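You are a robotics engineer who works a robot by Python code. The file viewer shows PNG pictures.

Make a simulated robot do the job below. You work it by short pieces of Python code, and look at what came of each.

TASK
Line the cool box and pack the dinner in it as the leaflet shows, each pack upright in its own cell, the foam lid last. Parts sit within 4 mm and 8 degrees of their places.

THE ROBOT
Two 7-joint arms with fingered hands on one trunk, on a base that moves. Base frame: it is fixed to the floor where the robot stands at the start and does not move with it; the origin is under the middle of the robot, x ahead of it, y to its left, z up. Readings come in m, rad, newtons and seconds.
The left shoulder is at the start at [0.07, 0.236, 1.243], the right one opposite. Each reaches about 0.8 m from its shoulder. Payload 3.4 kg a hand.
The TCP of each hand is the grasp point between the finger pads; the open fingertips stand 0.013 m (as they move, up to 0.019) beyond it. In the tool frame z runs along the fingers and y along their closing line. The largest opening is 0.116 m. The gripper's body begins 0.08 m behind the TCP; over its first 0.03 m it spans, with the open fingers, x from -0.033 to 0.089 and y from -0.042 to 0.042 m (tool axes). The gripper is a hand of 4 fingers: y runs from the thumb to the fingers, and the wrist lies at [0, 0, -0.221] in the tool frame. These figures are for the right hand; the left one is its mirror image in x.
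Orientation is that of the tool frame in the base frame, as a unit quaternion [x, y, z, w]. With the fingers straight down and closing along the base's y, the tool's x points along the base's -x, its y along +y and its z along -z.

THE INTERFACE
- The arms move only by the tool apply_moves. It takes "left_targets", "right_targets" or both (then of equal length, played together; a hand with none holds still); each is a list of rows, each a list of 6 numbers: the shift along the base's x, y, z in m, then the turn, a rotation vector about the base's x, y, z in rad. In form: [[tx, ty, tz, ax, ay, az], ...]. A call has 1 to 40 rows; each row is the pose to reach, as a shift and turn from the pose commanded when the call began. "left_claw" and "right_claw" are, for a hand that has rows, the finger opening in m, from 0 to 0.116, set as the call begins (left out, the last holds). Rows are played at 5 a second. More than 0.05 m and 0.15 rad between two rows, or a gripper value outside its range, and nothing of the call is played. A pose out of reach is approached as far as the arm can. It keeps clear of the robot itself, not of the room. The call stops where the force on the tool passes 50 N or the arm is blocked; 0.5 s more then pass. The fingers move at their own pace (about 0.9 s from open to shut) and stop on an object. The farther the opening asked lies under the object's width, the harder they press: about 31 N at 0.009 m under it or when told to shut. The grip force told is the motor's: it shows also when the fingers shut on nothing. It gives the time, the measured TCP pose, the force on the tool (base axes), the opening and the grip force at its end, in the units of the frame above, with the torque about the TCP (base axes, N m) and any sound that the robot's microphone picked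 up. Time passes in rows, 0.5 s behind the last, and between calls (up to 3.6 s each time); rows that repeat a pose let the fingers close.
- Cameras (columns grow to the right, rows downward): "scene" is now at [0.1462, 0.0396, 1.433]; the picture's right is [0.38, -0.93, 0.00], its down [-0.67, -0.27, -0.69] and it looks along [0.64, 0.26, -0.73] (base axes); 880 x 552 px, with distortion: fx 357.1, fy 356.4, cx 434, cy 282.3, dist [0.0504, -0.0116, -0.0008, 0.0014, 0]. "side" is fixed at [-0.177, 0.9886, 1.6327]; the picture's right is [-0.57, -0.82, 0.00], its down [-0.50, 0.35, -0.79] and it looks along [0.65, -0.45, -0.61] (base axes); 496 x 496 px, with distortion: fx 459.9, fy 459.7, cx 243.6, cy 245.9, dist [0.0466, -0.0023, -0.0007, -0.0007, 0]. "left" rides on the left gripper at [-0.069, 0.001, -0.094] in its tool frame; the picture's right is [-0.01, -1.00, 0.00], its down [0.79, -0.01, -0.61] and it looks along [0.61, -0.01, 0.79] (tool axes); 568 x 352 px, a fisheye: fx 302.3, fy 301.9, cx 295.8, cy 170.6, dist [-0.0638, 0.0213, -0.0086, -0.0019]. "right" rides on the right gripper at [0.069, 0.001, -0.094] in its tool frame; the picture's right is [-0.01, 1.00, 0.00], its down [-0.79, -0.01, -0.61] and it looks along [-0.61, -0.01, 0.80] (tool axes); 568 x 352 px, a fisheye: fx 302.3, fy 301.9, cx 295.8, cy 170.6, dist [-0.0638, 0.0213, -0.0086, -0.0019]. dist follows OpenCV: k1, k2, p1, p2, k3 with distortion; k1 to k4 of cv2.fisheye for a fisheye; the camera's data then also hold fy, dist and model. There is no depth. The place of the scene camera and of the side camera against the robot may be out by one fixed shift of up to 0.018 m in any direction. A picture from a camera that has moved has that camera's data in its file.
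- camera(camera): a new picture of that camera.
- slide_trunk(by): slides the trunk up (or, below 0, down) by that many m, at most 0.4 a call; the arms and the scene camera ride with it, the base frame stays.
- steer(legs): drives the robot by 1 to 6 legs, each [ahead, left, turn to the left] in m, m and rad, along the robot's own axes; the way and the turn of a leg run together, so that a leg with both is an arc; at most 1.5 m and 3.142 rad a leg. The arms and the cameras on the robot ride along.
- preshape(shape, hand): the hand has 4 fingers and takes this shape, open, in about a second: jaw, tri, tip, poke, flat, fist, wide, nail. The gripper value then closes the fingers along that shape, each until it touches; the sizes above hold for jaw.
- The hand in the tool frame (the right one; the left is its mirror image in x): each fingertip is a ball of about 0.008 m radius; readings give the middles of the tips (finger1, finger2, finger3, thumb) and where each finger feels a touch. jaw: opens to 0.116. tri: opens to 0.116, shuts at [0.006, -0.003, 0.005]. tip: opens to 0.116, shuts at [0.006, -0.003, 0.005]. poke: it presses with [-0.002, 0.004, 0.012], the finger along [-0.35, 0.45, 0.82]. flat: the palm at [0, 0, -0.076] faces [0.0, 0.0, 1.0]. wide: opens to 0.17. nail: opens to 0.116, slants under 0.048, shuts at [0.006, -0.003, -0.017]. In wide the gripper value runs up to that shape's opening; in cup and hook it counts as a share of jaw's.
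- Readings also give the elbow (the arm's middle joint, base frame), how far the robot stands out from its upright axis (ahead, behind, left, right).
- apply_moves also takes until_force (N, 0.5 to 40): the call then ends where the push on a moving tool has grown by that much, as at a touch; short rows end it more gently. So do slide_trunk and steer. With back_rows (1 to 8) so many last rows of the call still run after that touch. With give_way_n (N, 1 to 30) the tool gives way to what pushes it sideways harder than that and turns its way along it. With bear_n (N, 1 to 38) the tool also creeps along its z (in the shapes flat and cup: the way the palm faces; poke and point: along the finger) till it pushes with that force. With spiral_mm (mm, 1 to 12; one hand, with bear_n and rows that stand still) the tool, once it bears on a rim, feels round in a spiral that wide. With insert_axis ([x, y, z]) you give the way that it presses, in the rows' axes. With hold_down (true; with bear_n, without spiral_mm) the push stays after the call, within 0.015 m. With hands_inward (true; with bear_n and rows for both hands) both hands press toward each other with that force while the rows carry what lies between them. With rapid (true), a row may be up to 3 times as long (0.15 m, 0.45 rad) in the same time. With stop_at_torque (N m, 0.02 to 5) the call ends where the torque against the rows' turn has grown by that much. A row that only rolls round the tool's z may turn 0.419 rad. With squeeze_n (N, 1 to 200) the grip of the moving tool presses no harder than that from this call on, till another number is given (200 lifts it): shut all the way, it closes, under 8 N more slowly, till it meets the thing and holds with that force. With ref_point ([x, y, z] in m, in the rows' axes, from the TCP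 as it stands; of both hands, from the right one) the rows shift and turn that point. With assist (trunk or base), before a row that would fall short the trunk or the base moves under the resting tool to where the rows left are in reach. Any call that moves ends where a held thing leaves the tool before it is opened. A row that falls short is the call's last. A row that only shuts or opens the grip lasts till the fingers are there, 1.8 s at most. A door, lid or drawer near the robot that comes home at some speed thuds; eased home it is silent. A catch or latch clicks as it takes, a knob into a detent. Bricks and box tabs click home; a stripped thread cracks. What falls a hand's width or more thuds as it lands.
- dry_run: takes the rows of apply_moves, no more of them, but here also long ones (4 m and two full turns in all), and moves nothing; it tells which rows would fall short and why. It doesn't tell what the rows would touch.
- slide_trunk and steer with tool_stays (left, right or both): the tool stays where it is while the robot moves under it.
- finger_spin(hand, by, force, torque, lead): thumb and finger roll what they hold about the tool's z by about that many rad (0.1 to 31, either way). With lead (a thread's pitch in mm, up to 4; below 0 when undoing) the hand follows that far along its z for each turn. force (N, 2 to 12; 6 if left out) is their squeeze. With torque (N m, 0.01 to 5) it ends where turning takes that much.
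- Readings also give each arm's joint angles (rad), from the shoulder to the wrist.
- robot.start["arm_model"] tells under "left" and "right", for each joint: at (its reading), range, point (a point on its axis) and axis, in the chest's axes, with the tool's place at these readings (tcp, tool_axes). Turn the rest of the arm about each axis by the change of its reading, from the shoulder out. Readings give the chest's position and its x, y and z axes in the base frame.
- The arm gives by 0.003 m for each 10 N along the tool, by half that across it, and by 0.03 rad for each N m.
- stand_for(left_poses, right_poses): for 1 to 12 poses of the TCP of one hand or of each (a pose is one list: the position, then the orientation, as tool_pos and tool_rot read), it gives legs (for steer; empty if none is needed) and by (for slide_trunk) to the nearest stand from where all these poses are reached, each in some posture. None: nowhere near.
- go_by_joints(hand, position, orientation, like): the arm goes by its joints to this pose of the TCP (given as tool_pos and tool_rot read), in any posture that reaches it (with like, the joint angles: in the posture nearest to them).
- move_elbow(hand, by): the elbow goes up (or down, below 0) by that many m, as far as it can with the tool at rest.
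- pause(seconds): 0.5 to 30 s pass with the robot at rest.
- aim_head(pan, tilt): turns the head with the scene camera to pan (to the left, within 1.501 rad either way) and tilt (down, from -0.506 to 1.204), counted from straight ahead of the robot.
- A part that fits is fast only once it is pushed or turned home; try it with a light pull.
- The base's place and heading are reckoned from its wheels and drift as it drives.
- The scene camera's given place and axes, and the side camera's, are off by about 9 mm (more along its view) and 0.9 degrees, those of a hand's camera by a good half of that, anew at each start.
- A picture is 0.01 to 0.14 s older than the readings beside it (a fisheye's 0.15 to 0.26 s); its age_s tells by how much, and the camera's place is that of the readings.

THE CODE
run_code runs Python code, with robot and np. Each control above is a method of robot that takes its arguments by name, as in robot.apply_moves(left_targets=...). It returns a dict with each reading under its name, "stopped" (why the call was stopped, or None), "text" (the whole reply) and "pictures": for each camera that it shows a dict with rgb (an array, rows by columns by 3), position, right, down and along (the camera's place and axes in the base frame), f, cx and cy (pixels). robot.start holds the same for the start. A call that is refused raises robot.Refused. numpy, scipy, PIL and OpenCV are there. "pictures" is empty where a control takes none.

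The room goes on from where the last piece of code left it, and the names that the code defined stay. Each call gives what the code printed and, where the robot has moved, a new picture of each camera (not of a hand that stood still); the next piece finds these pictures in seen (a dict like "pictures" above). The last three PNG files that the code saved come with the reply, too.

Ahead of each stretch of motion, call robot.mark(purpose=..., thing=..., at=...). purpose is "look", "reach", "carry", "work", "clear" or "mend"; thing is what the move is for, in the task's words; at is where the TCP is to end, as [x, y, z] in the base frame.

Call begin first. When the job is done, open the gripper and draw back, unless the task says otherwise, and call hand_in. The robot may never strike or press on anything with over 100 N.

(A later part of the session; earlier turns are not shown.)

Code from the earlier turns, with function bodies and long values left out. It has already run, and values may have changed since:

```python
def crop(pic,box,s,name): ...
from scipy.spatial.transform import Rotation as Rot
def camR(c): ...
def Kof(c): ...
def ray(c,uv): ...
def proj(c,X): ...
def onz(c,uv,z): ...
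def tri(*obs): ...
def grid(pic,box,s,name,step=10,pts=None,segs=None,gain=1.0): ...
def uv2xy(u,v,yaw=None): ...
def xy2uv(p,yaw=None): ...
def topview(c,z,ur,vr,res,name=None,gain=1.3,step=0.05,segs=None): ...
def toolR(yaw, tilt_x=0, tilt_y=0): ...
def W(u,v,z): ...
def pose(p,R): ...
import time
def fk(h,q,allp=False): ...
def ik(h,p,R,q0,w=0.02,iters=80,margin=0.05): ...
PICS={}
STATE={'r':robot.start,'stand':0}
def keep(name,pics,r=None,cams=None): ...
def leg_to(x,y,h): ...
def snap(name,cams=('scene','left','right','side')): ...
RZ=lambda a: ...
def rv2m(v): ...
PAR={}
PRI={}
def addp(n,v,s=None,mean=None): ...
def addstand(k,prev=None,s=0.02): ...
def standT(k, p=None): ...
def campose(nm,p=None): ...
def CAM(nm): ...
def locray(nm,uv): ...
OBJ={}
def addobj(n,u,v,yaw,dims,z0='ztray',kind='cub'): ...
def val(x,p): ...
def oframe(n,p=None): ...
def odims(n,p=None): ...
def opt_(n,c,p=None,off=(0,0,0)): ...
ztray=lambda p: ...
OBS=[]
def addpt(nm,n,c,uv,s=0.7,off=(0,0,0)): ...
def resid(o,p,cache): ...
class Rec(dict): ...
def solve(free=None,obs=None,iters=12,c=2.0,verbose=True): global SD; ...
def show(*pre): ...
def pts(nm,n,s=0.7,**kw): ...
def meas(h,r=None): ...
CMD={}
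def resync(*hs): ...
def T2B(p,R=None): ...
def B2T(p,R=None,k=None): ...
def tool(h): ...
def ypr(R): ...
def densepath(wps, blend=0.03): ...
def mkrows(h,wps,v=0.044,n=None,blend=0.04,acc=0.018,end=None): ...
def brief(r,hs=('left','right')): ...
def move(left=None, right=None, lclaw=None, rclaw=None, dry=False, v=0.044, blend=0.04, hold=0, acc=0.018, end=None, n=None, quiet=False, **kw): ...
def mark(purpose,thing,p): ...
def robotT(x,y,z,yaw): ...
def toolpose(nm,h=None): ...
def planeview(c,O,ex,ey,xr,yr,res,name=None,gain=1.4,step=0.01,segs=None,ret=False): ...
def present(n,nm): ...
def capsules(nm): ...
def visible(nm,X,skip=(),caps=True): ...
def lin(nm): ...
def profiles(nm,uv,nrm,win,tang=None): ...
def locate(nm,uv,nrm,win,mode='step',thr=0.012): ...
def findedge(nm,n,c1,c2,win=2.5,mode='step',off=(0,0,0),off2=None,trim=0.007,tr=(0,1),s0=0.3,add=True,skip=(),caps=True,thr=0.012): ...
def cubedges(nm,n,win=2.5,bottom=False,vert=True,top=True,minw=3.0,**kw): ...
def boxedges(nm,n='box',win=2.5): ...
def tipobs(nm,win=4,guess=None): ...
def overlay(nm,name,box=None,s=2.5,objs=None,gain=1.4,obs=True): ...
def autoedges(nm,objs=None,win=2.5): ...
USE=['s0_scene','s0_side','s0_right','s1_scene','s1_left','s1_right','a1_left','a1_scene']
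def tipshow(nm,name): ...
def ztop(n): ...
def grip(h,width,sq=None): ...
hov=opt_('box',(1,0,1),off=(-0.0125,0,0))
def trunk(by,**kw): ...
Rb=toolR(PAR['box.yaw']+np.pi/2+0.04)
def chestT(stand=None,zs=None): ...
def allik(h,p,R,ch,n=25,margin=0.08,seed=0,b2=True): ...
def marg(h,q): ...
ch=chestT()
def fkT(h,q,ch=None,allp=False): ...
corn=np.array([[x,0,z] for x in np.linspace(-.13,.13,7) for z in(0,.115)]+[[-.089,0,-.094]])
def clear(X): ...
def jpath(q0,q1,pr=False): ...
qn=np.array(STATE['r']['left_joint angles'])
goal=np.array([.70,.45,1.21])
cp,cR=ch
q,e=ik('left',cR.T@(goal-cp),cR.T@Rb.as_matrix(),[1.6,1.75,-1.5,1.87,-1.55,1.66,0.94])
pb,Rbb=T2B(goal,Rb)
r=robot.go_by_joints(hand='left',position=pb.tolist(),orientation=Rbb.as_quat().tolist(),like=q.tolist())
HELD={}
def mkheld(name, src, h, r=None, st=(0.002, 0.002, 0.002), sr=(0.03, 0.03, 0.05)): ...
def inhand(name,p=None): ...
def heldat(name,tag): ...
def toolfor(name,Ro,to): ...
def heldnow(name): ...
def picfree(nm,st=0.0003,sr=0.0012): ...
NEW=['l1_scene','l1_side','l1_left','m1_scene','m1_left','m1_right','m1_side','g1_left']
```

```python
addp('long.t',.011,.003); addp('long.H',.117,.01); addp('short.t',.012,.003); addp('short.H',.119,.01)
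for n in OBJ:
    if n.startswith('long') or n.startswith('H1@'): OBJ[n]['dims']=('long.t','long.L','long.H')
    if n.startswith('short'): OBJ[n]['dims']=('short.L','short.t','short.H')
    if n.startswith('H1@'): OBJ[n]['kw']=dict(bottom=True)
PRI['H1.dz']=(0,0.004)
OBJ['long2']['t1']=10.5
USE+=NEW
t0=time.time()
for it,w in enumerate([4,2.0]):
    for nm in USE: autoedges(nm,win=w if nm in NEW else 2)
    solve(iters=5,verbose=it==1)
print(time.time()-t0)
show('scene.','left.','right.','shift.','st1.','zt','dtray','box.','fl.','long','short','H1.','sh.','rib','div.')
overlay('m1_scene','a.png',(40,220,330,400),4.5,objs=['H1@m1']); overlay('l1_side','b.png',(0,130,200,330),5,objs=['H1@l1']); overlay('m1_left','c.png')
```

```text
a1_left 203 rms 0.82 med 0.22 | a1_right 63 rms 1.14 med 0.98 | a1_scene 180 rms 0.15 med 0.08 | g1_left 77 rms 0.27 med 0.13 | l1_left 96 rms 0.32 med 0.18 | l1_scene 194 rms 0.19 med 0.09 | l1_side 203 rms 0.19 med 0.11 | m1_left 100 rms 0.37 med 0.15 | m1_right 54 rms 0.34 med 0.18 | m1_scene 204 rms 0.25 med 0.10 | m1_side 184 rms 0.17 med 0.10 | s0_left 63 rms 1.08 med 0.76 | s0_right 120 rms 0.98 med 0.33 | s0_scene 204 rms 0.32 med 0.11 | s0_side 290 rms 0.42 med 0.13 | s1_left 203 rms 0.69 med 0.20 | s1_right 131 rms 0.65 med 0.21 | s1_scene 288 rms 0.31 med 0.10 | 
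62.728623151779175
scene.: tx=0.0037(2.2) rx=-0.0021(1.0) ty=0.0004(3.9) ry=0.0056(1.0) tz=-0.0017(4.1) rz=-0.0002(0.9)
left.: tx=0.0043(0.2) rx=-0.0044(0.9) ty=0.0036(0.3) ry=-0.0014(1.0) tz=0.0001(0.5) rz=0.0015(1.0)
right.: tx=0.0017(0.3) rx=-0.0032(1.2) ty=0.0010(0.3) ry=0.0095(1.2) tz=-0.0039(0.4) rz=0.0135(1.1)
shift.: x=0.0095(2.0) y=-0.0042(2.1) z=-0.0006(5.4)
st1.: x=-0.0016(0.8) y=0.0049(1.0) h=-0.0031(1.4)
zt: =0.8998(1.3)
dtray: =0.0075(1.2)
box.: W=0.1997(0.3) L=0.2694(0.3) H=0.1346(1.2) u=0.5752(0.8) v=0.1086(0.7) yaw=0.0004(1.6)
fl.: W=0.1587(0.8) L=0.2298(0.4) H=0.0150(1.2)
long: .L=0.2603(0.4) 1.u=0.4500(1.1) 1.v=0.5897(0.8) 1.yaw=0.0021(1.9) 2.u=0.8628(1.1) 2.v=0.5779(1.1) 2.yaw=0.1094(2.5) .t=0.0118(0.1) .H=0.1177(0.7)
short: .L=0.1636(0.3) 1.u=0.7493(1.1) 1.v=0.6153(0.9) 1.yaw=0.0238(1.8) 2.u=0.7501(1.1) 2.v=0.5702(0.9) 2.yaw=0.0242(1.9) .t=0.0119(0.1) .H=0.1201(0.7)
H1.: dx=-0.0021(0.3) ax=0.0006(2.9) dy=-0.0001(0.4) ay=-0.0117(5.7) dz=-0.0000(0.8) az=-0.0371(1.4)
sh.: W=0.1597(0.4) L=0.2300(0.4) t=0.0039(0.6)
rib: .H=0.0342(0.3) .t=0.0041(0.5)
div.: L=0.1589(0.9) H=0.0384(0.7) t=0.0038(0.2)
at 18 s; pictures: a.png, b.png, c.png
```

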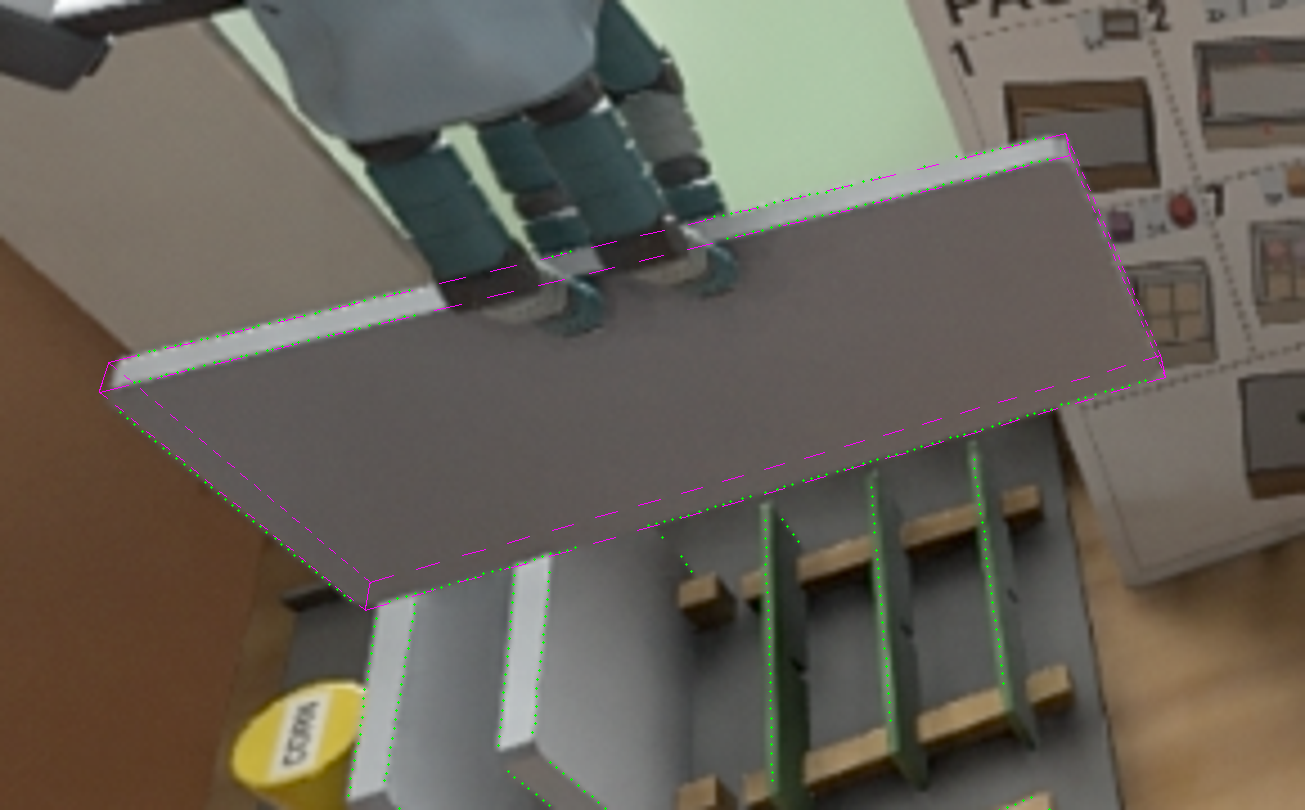

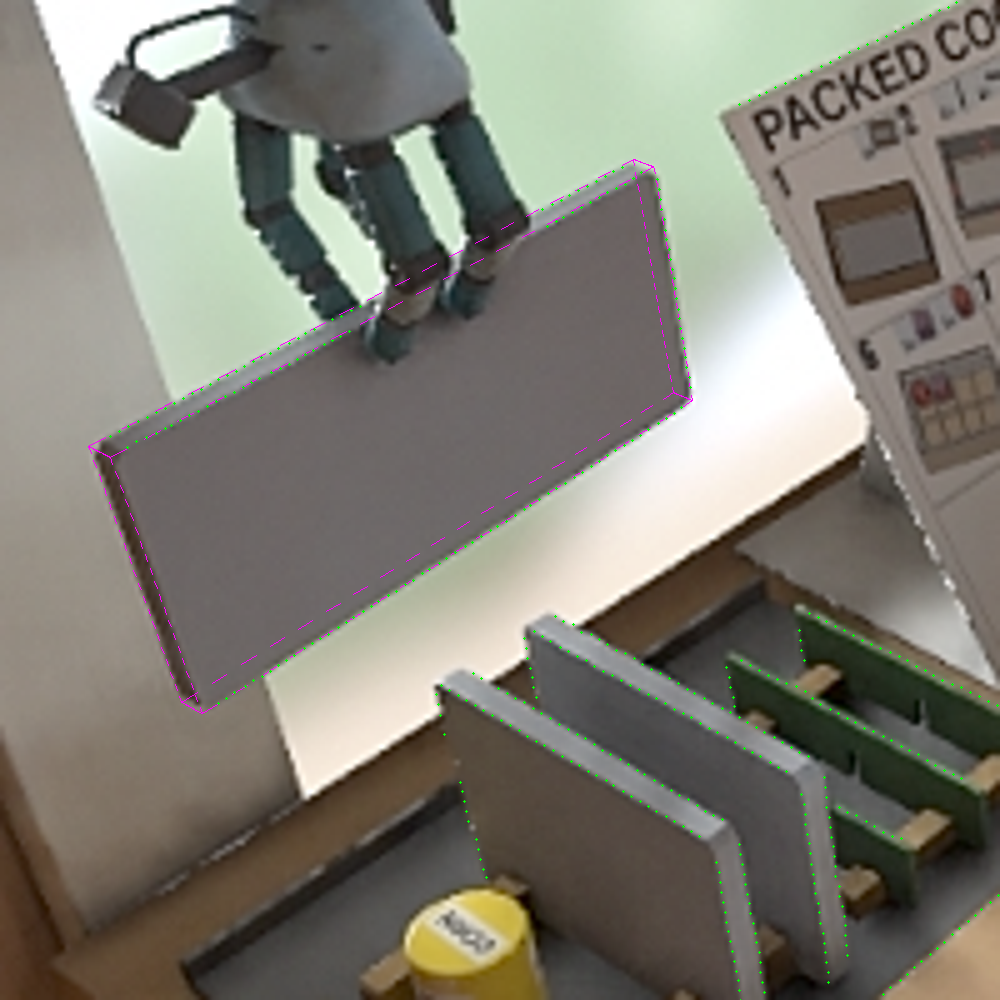

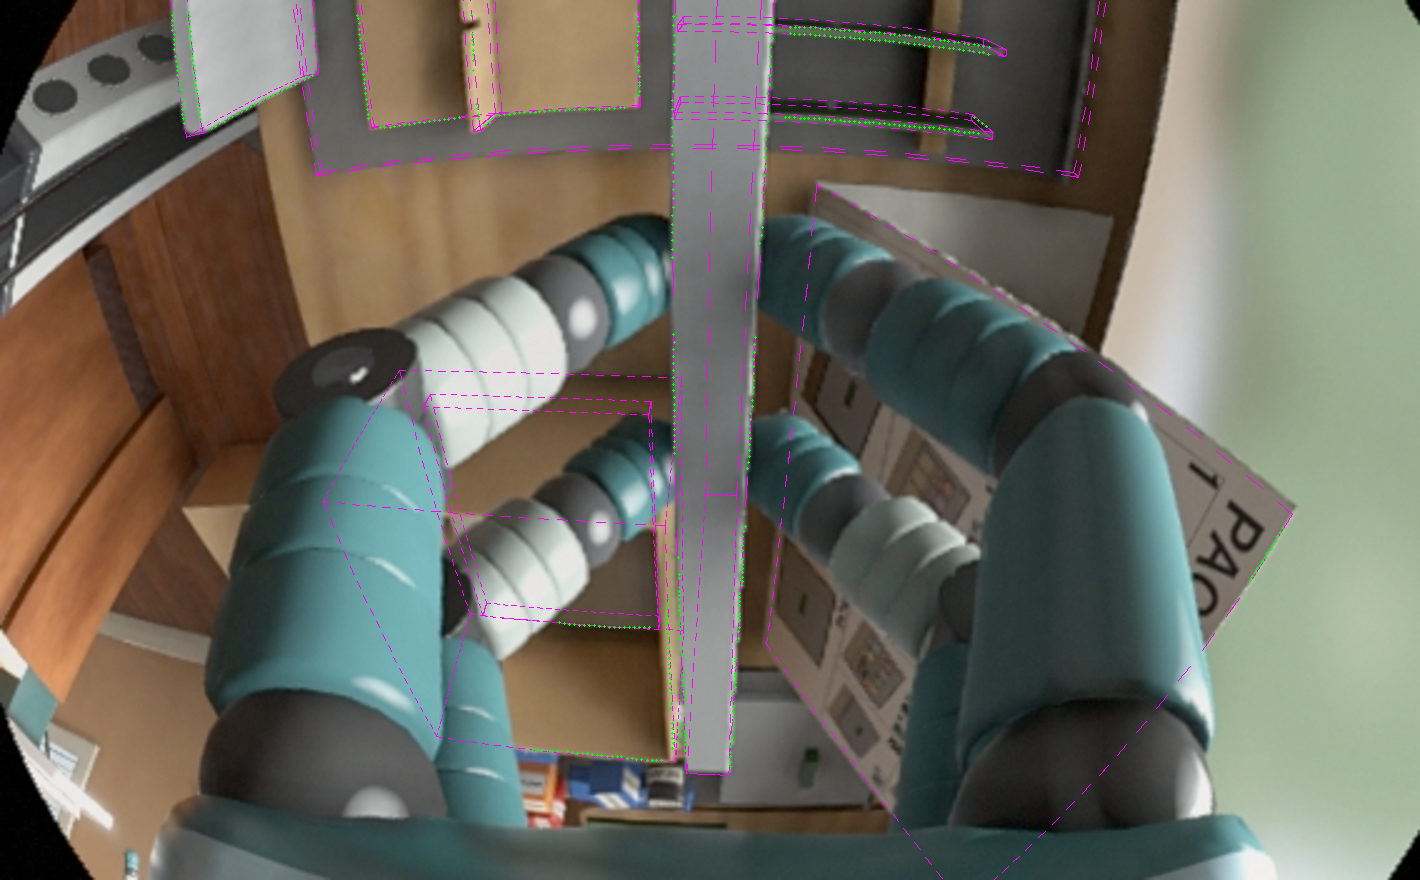

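```python
def inbox(du,dv,z,yaw=0,rx=0,ry=0):
    R,t=oframe(BOX); p=t+R@[du,dv,0]; p[2]=z; return R@rv2m([rx,ry,0])@RZ(yaw),p
BOX='box'
def relbox(R,t):
    Rb_,tb=oframe(BOX); q=Rb_.T@(t-tb); q[2]=t[2]; return q,Rot.from_matrix(Rb_.T@R).as_euler('xyz')
zr=ztop('box'); print(zr)
pt,Rt=toolfor('H1',*inbox(0.0875,0,zr+0.008)); print(pt,ypr(Rt))
mark('carry','long foam liner',pt-[0,0,0.1])
r=move(left=[(pt+[0.005,0.07,0.025],Rt),(pt,Rt)],blend=0.1,end=0.008,hold=1)
def look(tag,held=(),cams=('scene','left','right','side'),objs=None,win=(3,2),free=None):
    snap(tag,cams); new=[tag+'_'+c for c in cams]
    for nm in new:
        if PICS[nm]['cam']!='side': picfree(nm)
    for H in held: heldat(H,tag)
    return new
new=look('h1',['H1'])
print(relbox(*heldnow('H1')))
overlay('h1_scene','a.png',(330,170,560,450),4.5,objs=['H1@h1','box','floor']); overlay('h1_side','b.png',(230,90,410,290),6,objs=['H1@h1','box','floor']); overlay('h1_left','c.png')
```

```text
1.034450969916887
[0.6633 0.1085 1.1575] [ 1.6043 -0.0149 -0.0031]
t=22.0 stopped=None
 left uvz=[0.6632 0.1076 1.1599] ypr=[ 1.6027 -0.0088 -0.0017] F=[-0.1, 0.2, -0.4] M=[0.01, -0.01, -0.02] open=0.0081 grip=16.0 q=[ 1.4   0.65 -1.33  1.28 -1.73  1.66  1.41] 
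 chest z 1.3902 | left_touch: [[-0.0178, 0.006, 0.0046], [0.0192, 0.0069, 0.0046], [0.0181, -0.0048, 0.0039], [-0.0194, -0.0057, 0.0046]] ; left joints allow a turn about the tool's z of: [4.363, -1.571]
(array([ 0.0881, -0.0007,  1.0448]), array([ 0.0014, -0.0062, -0.0017]))
at 22 s; pictures: scene, left, side, a.png, b.png, c.png
```

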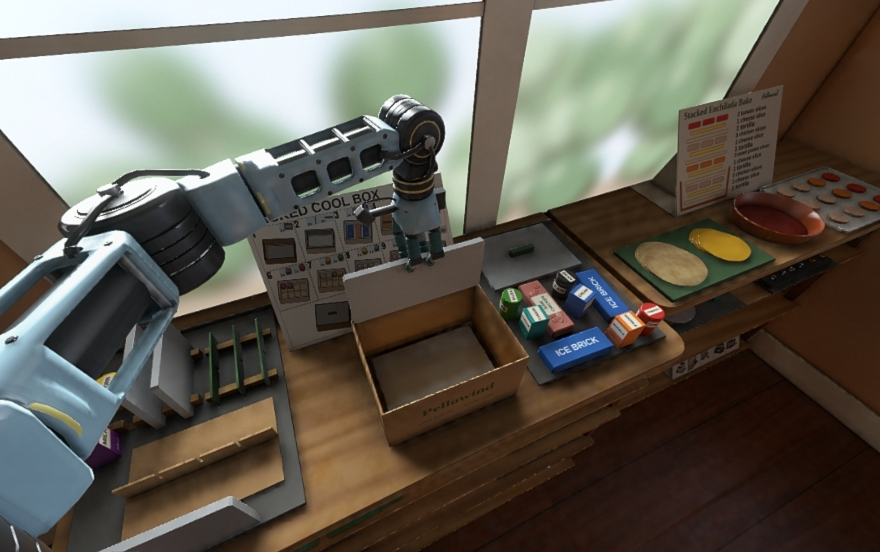

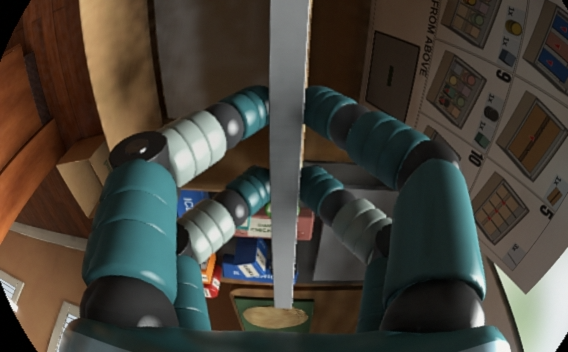

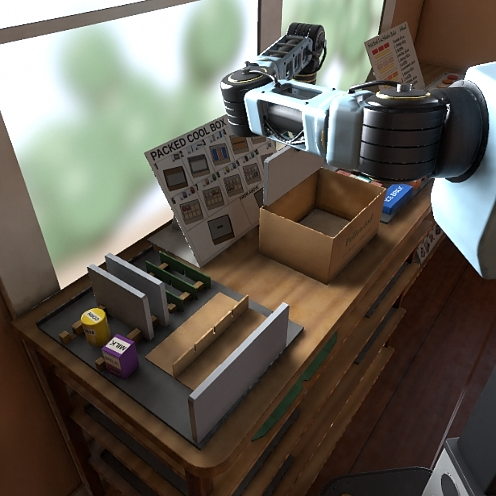

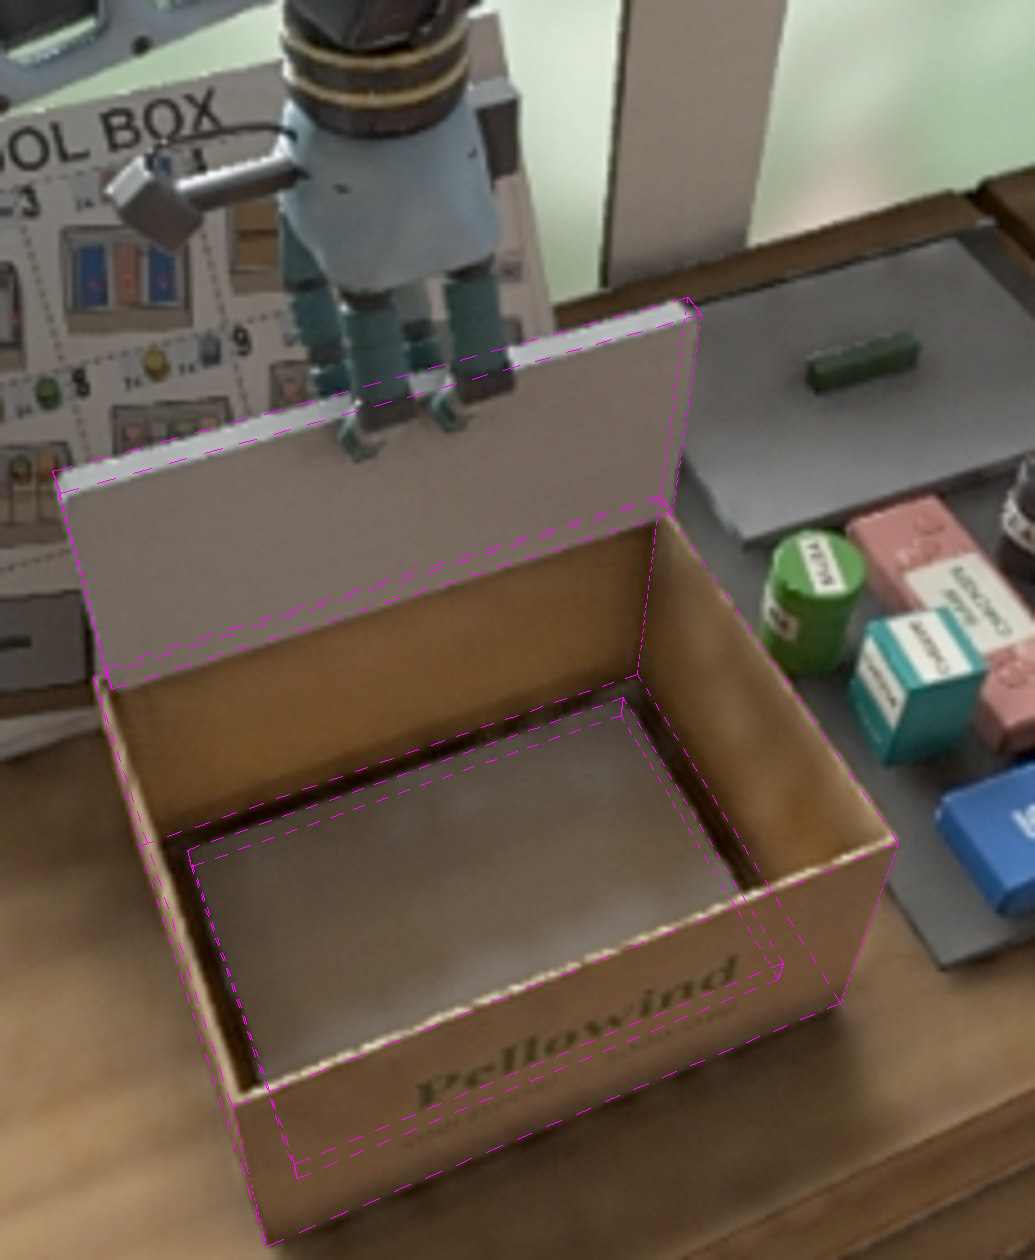

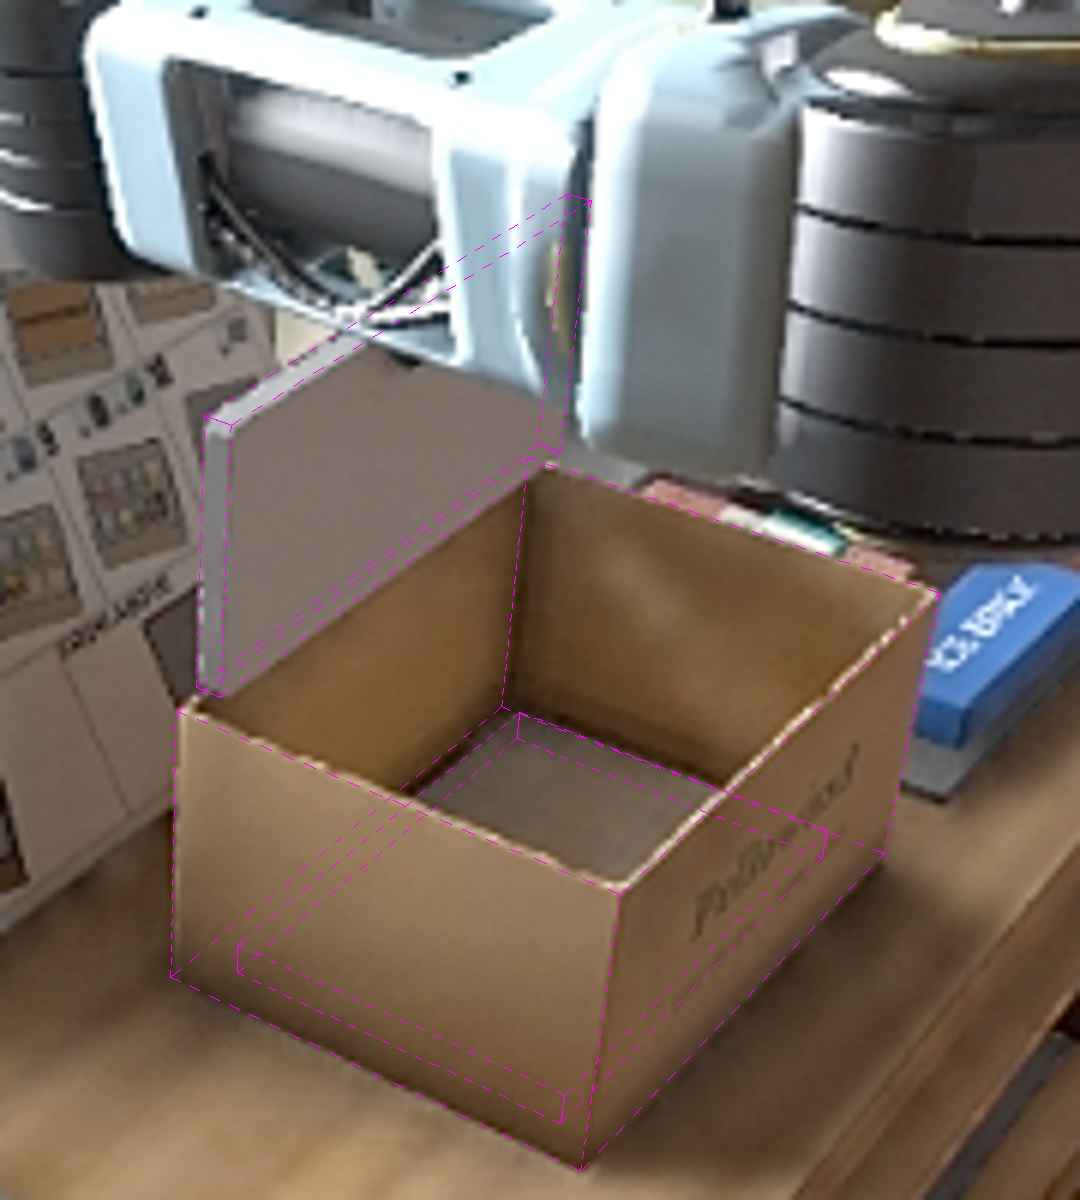

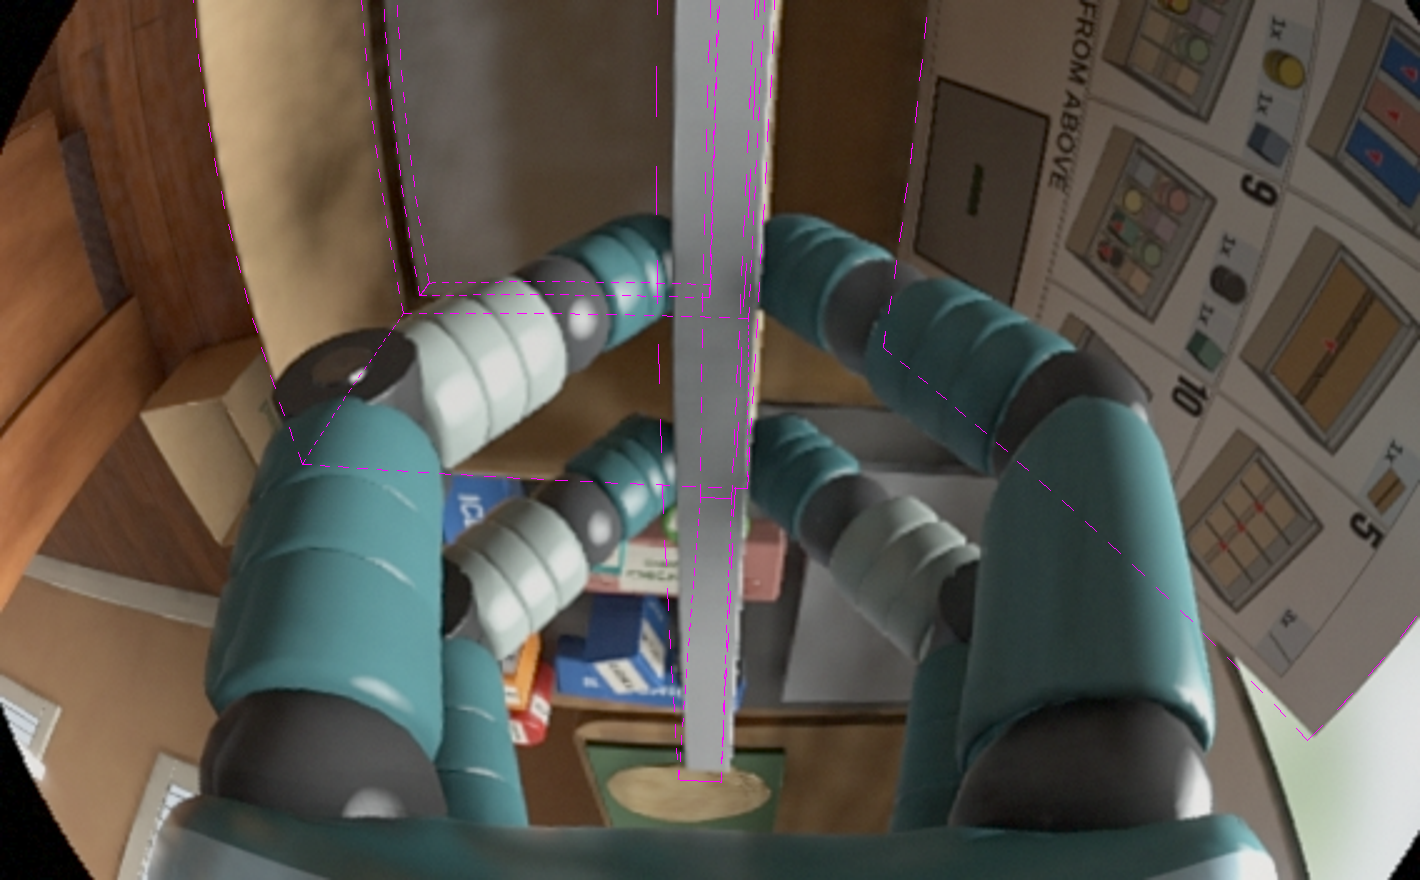

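```python
REL={'left':[],'right':[]}
for nm,c in PICS.items():
    if c['cam'] in REL:
        p,R=meas(c['cam'],c['r']); m=R.as_matrix(); Rc=camR(c)
        t=m.T@(c['position']-p); Rr=Rot.from_matrix(m.T@Rc); REL[c['cam']].append((t,Rr))
        print(nm,t,(REL[c['cam']][0][1].inv()*Rr).as_rotvec(),c['age_s'])
print(seen['left']['position'],PICS['h1_left']['position'],seen['left']['along'],PICS['h1_left']['along'])
print(REL['left'][0][1].as_matrix(),REL['right'][0][1].as_matrix())
print(PICS['h1_scene']['position'],PICS['m1_scene']['position'],PICS['l1_scene']['position'])
```

```text
s0_right [ 0.0692  0.0002 -0.0924] [0. 0. 0.] 0.212
s0_left [-0.07    0.0016 -0.0937] [0. 0. 0.] 0.248
s1_left [-0.0682  0.0002 -0.0938] [-0.0012 -0.0026  0.0024] 0.239
s1_right [ 0.0685  0.001  -0.0932] [-0.001  -0.0004  0.0027] 0.202
a1_left [-0.0694  0.0021 -0.0949] [0.0029 0.0006 0.0006] 0.232
a1_right [ 0.0692  0.0011 -0.0931] [-0.0008  0.004   0.0025] 0.228
g1_left [-0.0683 -0.0005 -0.0956] [-0.0004 -0.0006  0.0004] 0.223
l1_left [-0.0675  0.0009 -0.0933] [0.0038 0.0008 0.0017] 0.23
m1_left [-0.0689  0.0007 -0.0943] [ 0.0024 -0.0006 -0.    ] 0.24
m1_right [ 0.0701 -0.0003 -0.0934] [-0.0004  0.0012  0.0026] 0.203
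h1_left [-0.069  -0.0009 -0.0917] [-0.0015 -0.003  -0.0016] 0.243
h1_right [ 0.0708 -0.0003 -0.0936] [-0.0007 -0.0011  0.0042] 0.206
[0.5839 0.3593 1.2515] [0.5839 0.3593 1.2515] [ 0.1951 -0.5776 -0.7927] [ 0.1951 -0.5776 -0.7927]
[[-0.0098  0.7944  0.6073]
 [-1.     -0.0072 -0.0068]
 [-0.001  -0.6073  0.7945]] [[-0.008  -0.7952 -0.6063]
 [ 1.     -0.0053 -0.0062]
 [ 0.0017 -0.6064  0.7952]]
[0.141  0.3181 1.5807] [0.14   0.3203 1.5781] [0.1411 0.3205 1.5816]
at 22 s; pictures: none, as the robot has not moved
```

```python
MNT={'left':(np.array([-0.069,0.001,-0.094]),Rot.concatenate([b for a,b in REL['left']]).mean().as_matrix()),
     'right':(np.array([0.069,0.001,-0.094]),Rot.concatenate([b for a,b in REL['right']]).mean().as_matrix())}
def toolfrompic(nm,p=None):
    p=p or PAR; h=PICS[nm]['cam']; R,t=campose(nm,p)
    R0=R@rv2m([p[f'{h}.r{a}'] for a in 'xyz']).T; t0=t-R0@np.array([p[f'{h}.t{a}'] for a in 'xyz'])
    Rt=R0@MNT[h][1].T; return t0-Rt@MNT[h][0],Rt
def toolpose(nm,h=None):
    c=PICS[nm]; h=h or c['cam']; k=nm.rsplit('_',1)[0]+'_'+h
    if k in PICS:
        p,R=toolfrompic(k); return p,Rot.from_matrix(R)
    return B2T(*meas(h,c['r']),k=c['stand'])
def heldat(name,tag):
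    H=HELD[name]; nm=tag+'_'+H['h']; c=PICS[nm]
    def fr(p):
        pt_,Rt_=toolfrompic(nm,p); Rr,tr=inhand(name,p); return Rt_@Rr,pt_+Rt_@tr
    n=name+'@'+tag; o=dict(OBJ[H['src']]); o.update(frame=fr,t0=c['r']['clock'],t1=c['r']['clock'],kw=dict(bottom=True)); OBJ[n]=o
    for sub,so in list(OBJ.items()):
        if so.get('parent')==H['src']:
            o2=dict(so); o2.pop('parent'); o2.update(frame=fr,t0=o['t0'],t1=o['t1']); OBJ[name+sub+'@'+tag]=o2
    return n
def mkheld(name,src,h,tag,st=(0.002,0.002,0.002),sr=(0.03,0.03,0.05)):
    p,m=toolfrompic(tag+'_'+h); Ro,to=oframe(src)
    HELD[name]=dict(h=h,src=src,Rrel=m.T@Ro,tcp=Ro.T@(p-to))
    for a,s1,s2 in zip('xyz',st,sr): addp(f'{name}.d{a}',0,s1); addp(f'{name}.a{a}',0,s2)
_tipobs=tipobs
def tipobs(nm,win=2.5):
    n0=len(OBS); _tipobs(nm,win); c=PICS[nm]; h=c['cam']; tips=np.array(c['r'][h+'_fingertips'])
    for o in OBS[n0:]:
        dd=o['fn'].__defaults__[0]; xcs=(tips-MNT[h][0])@MNT[h][1]
        xc=xcs[np.argmax((xcs/np.linalg.norm(xcs,axis=1)[:,None])@dd.mean(0))]; o['fn'].__defaults__=(dd,xc,h)
for tag in['l1','m1','h1']: heldat('H1',tag)
for nm in PICS:
    if PICS[nm]['cam']!='side':
        for a in 'xyz': PRI[f'{nm}.t{a}']=(0,0.0007); PRI[f'{nm}.r{a}']=(0,0.0015)
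OBS[:]=[o for o in OBS if o['obj']!='tip' and not o['obj'].startswith('H1@')]
for nm in ['a1_left','s0_left','s1_left','s0_right','s1_right','a1_right']: tipobs(nm)
USE+=new
def refit(pics,wins=(3,1.8),free=None,objs=None,iters=4):
    for i,w in enumerate(wins):
        for nm in pics: autoedges(nm,objs and [n for n in objs if present(n,nm)],w)
        solve(free=free,iters=iters,verbose=False,obs=None if free is None else [o for o in OBS if o['pic'] in pics or any(free(n) for n in o.get('dep',()))])
    for nm in pics:
        a=[o['res'] for o in OBS if o['pic']==nm]
        if a: a=np.concatenate(a); print(nm,len(a),'rms %.2f'%np.sqrt((a**2).mean()),end=' | ')
    print()
refit(NEW+new,(4,2,1.8))
show('scene.','left.','right.','shift.','st1.','zt','dtray','box.','fl.','long','short','H1.')
show(*[nm+'.' for nm in USE if 'side' not in nm])
print(relbox(*oframe('H1@h1')))
overlay('h1_left','c.png')
```

```text
l1_scene 193 rms 0.18 | l1_side 203 rms 0.16 | l1_left 101 rms 0.34 | m1_scene 204 rms 0.21 | m1_left 99 rms 0.30 | m1_right 55 rms 0.26 | m1_side 184 rms 0.14 | g1_left 81 rms 0.28 | h1_scene 151 rms 0.16 | h1_left 34 rms 0.38 | h1_right 56 rms 0.29 | h1_side 191 rms 0.16 | 
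scene.: tx=0.0039(2.8) rx=-0.0019(1.1) ty=0.0001(4.1) ry=0.0045(1.2) tz=-0.0014(4.3) rz=-0.0008(1.0)
left.: tx=0.0038(0.2) rx=-0.0034(1.0) ty=0.0034(0.3) ry=0.0002(1.1) tz=0.0001(0.5) rz=0.0005(1.0)
right.: tx=0.0016(0.3) rx=-0.0029(1.2) ty=0.0007(0.3) ry=0.0089(1.3) tz=-0.0033(0.4) rz=0.0130(1.1)
shift.: x=0.0093(2.7) y=-0.0045(2.8) z=-0.0011(5.4)
st1.: x=-0.0019(1.1) y=0.0052(1.2) h=-0.0033(1.6)
zt: =0.8991(1.3)
dtray: =0.0076(1.2)
box.: W=0.1996(0.3) L=0.2696(0.3) H=0.1346(1.2) u=0.5754(1.0) v=0.1088(0.9) yaw=0.0009(1.8)
fl.: W=0.1596(0.7) L=0.2300(0.4) H=0.0149(1.2)
long: .L=0.2602(0.4) 1.u=0.4497(1.3) 1.v=0.5898(1.1) 1.yaw=0.0033(2.1) 2.u=0.8624(1.4) 2.v=0.5784(1.3) 2.yaw=0.1105(2.6) .t=0.0119(0.1) .H=0.1179(0.6)
short: .L=0.1636(0.3) 1.u=0.7488(1.4) 1.v=0.6156(1.2) 1.yaw=0.0240(2.0) 2.u=0.7497(1.3) 2.v=0.5706(1.2) 2.yaw=0.0248(2.1) .t=0.0119(0.1) .H=0.1205(0.6)
H1.: dx=-0.0021(0.2) ax=0.0003(2.5) dy=0.0005(0.4) ay=-0.0117(4.8) dz=-0.0006(0.8) az=-0.0345(1.4)
s0_scene.: tx=0.0001(0.7) rx=-0.0002(1.0) ty=0.0002(0.6) ry=0.0005(1.2) tz=0.0001(0.6) rz=-0.0009(1.2)
s0_right.: tx=0.0001(0.7) rx=-0.0005(1.3) ty=0.0002(0.6) ry=0.0010(1.3) tz=-0.0003(0.6) rz=0.0011(1.3)
s1_scene.: tx=-0.0005(0.5) rx=-0.0000(0.9) ty=0.0001(0.5) ry=0.0001(0.9) tz=0.0002(0.4) rz=0.0003(0.8)
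s1_left.: tx=-0.0004(0.5) rx=0.0012(1.2) ty=-0.0004(0.5) ry=0.0001(1.0) tz=0.0000(0.5) rz=-0.0017(0.9)
s1_right.: tx=0.0004(0.5) rx=-0.0005(1.1) ty=0.0001(0.5) ry=0.0009(1.2) tz=0.0002(0.5) rz=-0.0002(1.1)
a1_left.: tx=0.0011(0.4) rx=-0.0008(1.0) ty=0.0004(0.4) ry=0.0003(1.0) tz=0.0006(0.4) rz=0.0016(0.9)
a1_scene.: tx=-0.0004(0.5) rx=0.0001(0.9) ty=0.0001(0.5) ry=0.0001(0.9) tz=0.0003(0.4) rz=0.0002(0.8)
l1_scene.: tx=0.0002(0.6) rx=-0.0002(0.9) ty=0.0001(0.6) ry=-0.0000(0.9) tz=-0.0001(0.5) rz=0.0001(0.8)
l1_left.: tx=-0.0008(0.4) rx=-0.0004(1.1) ty=-0.0001(0.4) ry=-0.0009(1.0) tz=-0.0006(0.4) rz=-0.0006(1.0)
m1_scene.: tx=0.0004(0.6) rx=0.0004(0.9) ty=-0.0004(0.6) ry=-0.0005(0.9) tz=-0.0006(0.5) rz=0.0004(0.8)
m1_left.: tx=-0.0005(0.4) rx=-0.0012(1.0) ty=0.0006(0.4) ry=-0.0007(1.1) tz=-0.0003(0.4) rz=0.0021(1.0)
m1_right.: tx=-0.0001(0.6) rx=0.0001(1.1) ty=-0.0001(0.6) ry=-0.0003(1.1) tz=0.0000(0.6) rz=-0.0002(1.2)
g1_left.: tx=-0.0004(0.4) rx=0.0008(1.1) ty=-0.0006(0.4) ry=0.0007(1.0) tz=0.0002(0.4) rz=-0.0002(0.9)
h1_scene.: tx=0.0001(0.6) rx=-0.0001(1.0) ty=0.0000(0.6) ry=-0.0001(0.9) tz=0.0001(0.5) rz=-0.0002(0.9)
h1_left.: tx=-0.0004(0.5) rx=0.0005(1.2) ty=-0.0000(0.4) ry=-0.0008(1.2) tz=-0.0001(0.5) rz=-0.0003(1.3)
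h1_right.: tx=-0.0001(0.6) rx=0.0009(1.1) ty=-0.0002(0.6) ry=-0.0007(1.2) tz=0.0001(0.6) rz=-0.0007(1.2)
(array([ 0.0884, -0.0005,  1.0421]), array([-0.001 , -0.0025,  0.0003]))
at 22 s; pictures: c.png
```

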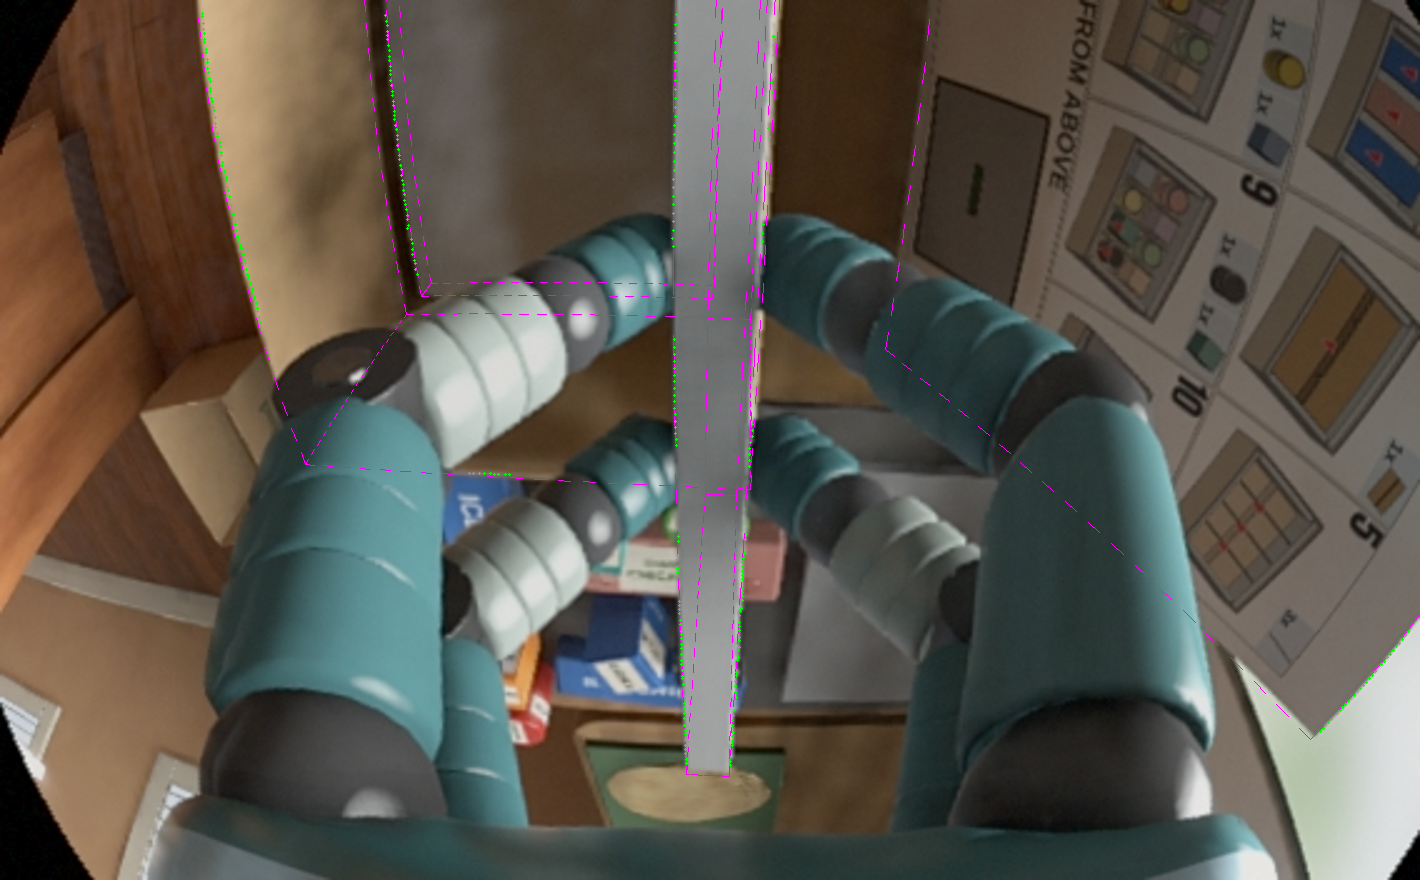

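```python
def cmdT(h): return B2T(*CMD[h])
def corrected(name,tag,Ro,to):
    # commanded tool pose that brings the held thing from its pose seen at tag to (Ro,to)
    h=HELD[name]['h']; R0,t0=oframe(name+'@'+tag); dR=np.array(Ro)@R0.T; p,R=CMDAT[tag][h]
    return np.array(to)+dR@(p-t0),Rot.from_matrix(dR)*R
CMDAT={'h1':{h:cmdT(h) for h in CMD}}
def look(tag,held=(),cams=('scene','left','right','side')):
    snap(tag,cams); new=[tag+'_'+c for c in cams]; CMDAT[tag]={h:cmdT(h) for h in CMD}
    for nm in new:
        if PICS[nm]['cam']!='side': picfree(nm,0.0007,0.0015)
    for H in held: heldat(H,tag)
    return new
zr=ztop('box'); ptool=toolfrompic('h1_left')[0]; zb=oframe('H1@h1')[1][2]; dz=ptool[2]-(zr+0.0150); print(zr,ptool,dz)
p1,R1=corrected('H1','h1',*inbox(0.0888,0,zb-0.015)); p2,R2=corrected('H1','h1',*inbox(0.0890,0,zb-dz))
mark('carry','long foam liner',p2)
r=move(left=[(p1,R1),(p2,R2)],v=0.02,acc=0.008,end=0.006,until_force=3)
new=look('d1',['H1'])
refit(new,(2.5,1.8),free=lambda n:n.startswith('d1_'))
print(relbox(*oframe('H1@d1')))
overlay('d1_scene','a.png',(330,210,560,450),4.5,objs=['H1@d1','box'],obs=False); overlay('d1_left','c.png',obs=False)
```

```text
1.0336996070385973 [0.6641 0.1077 1.1578] 0.10906970831352614
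t=27.1 stopped=None
 left uvz=[0.6646 0.1086 1.0476] ypr=[ 1.6041 -0.02   -0.0002] F=[-0.1, -0.2, 1.0] M=[-0.02, -0.01, 0.0] open=0.0083 grip=16.7 q=[ 1.23  0.6  -1.39  1.16 -1.8   1.45  1.36] 
 chest z 1.3902 | left_touch: [[-0.0182, 0.0059, 0.0053], [0.0185, 0.0071, 0.003], [0.0179, -0.0049, 0.0044], [-0.0193, -0.0056, 0.004]] ; left joints allow a turn about the tool's z of: [4.363, -1.571]
d1_scene 130 rms 0.22 | d1_left 41 rms 0.72 | d1_right 59 rms 0.30 | d1_side 194 rms 0.14 | 
(array([0.0895, 0.0002, 0.9313]), array([ 0.001 ,  0.0024, -0.0003]))
at 27 s; pictures: scene, left, side, a.png, c.png
```

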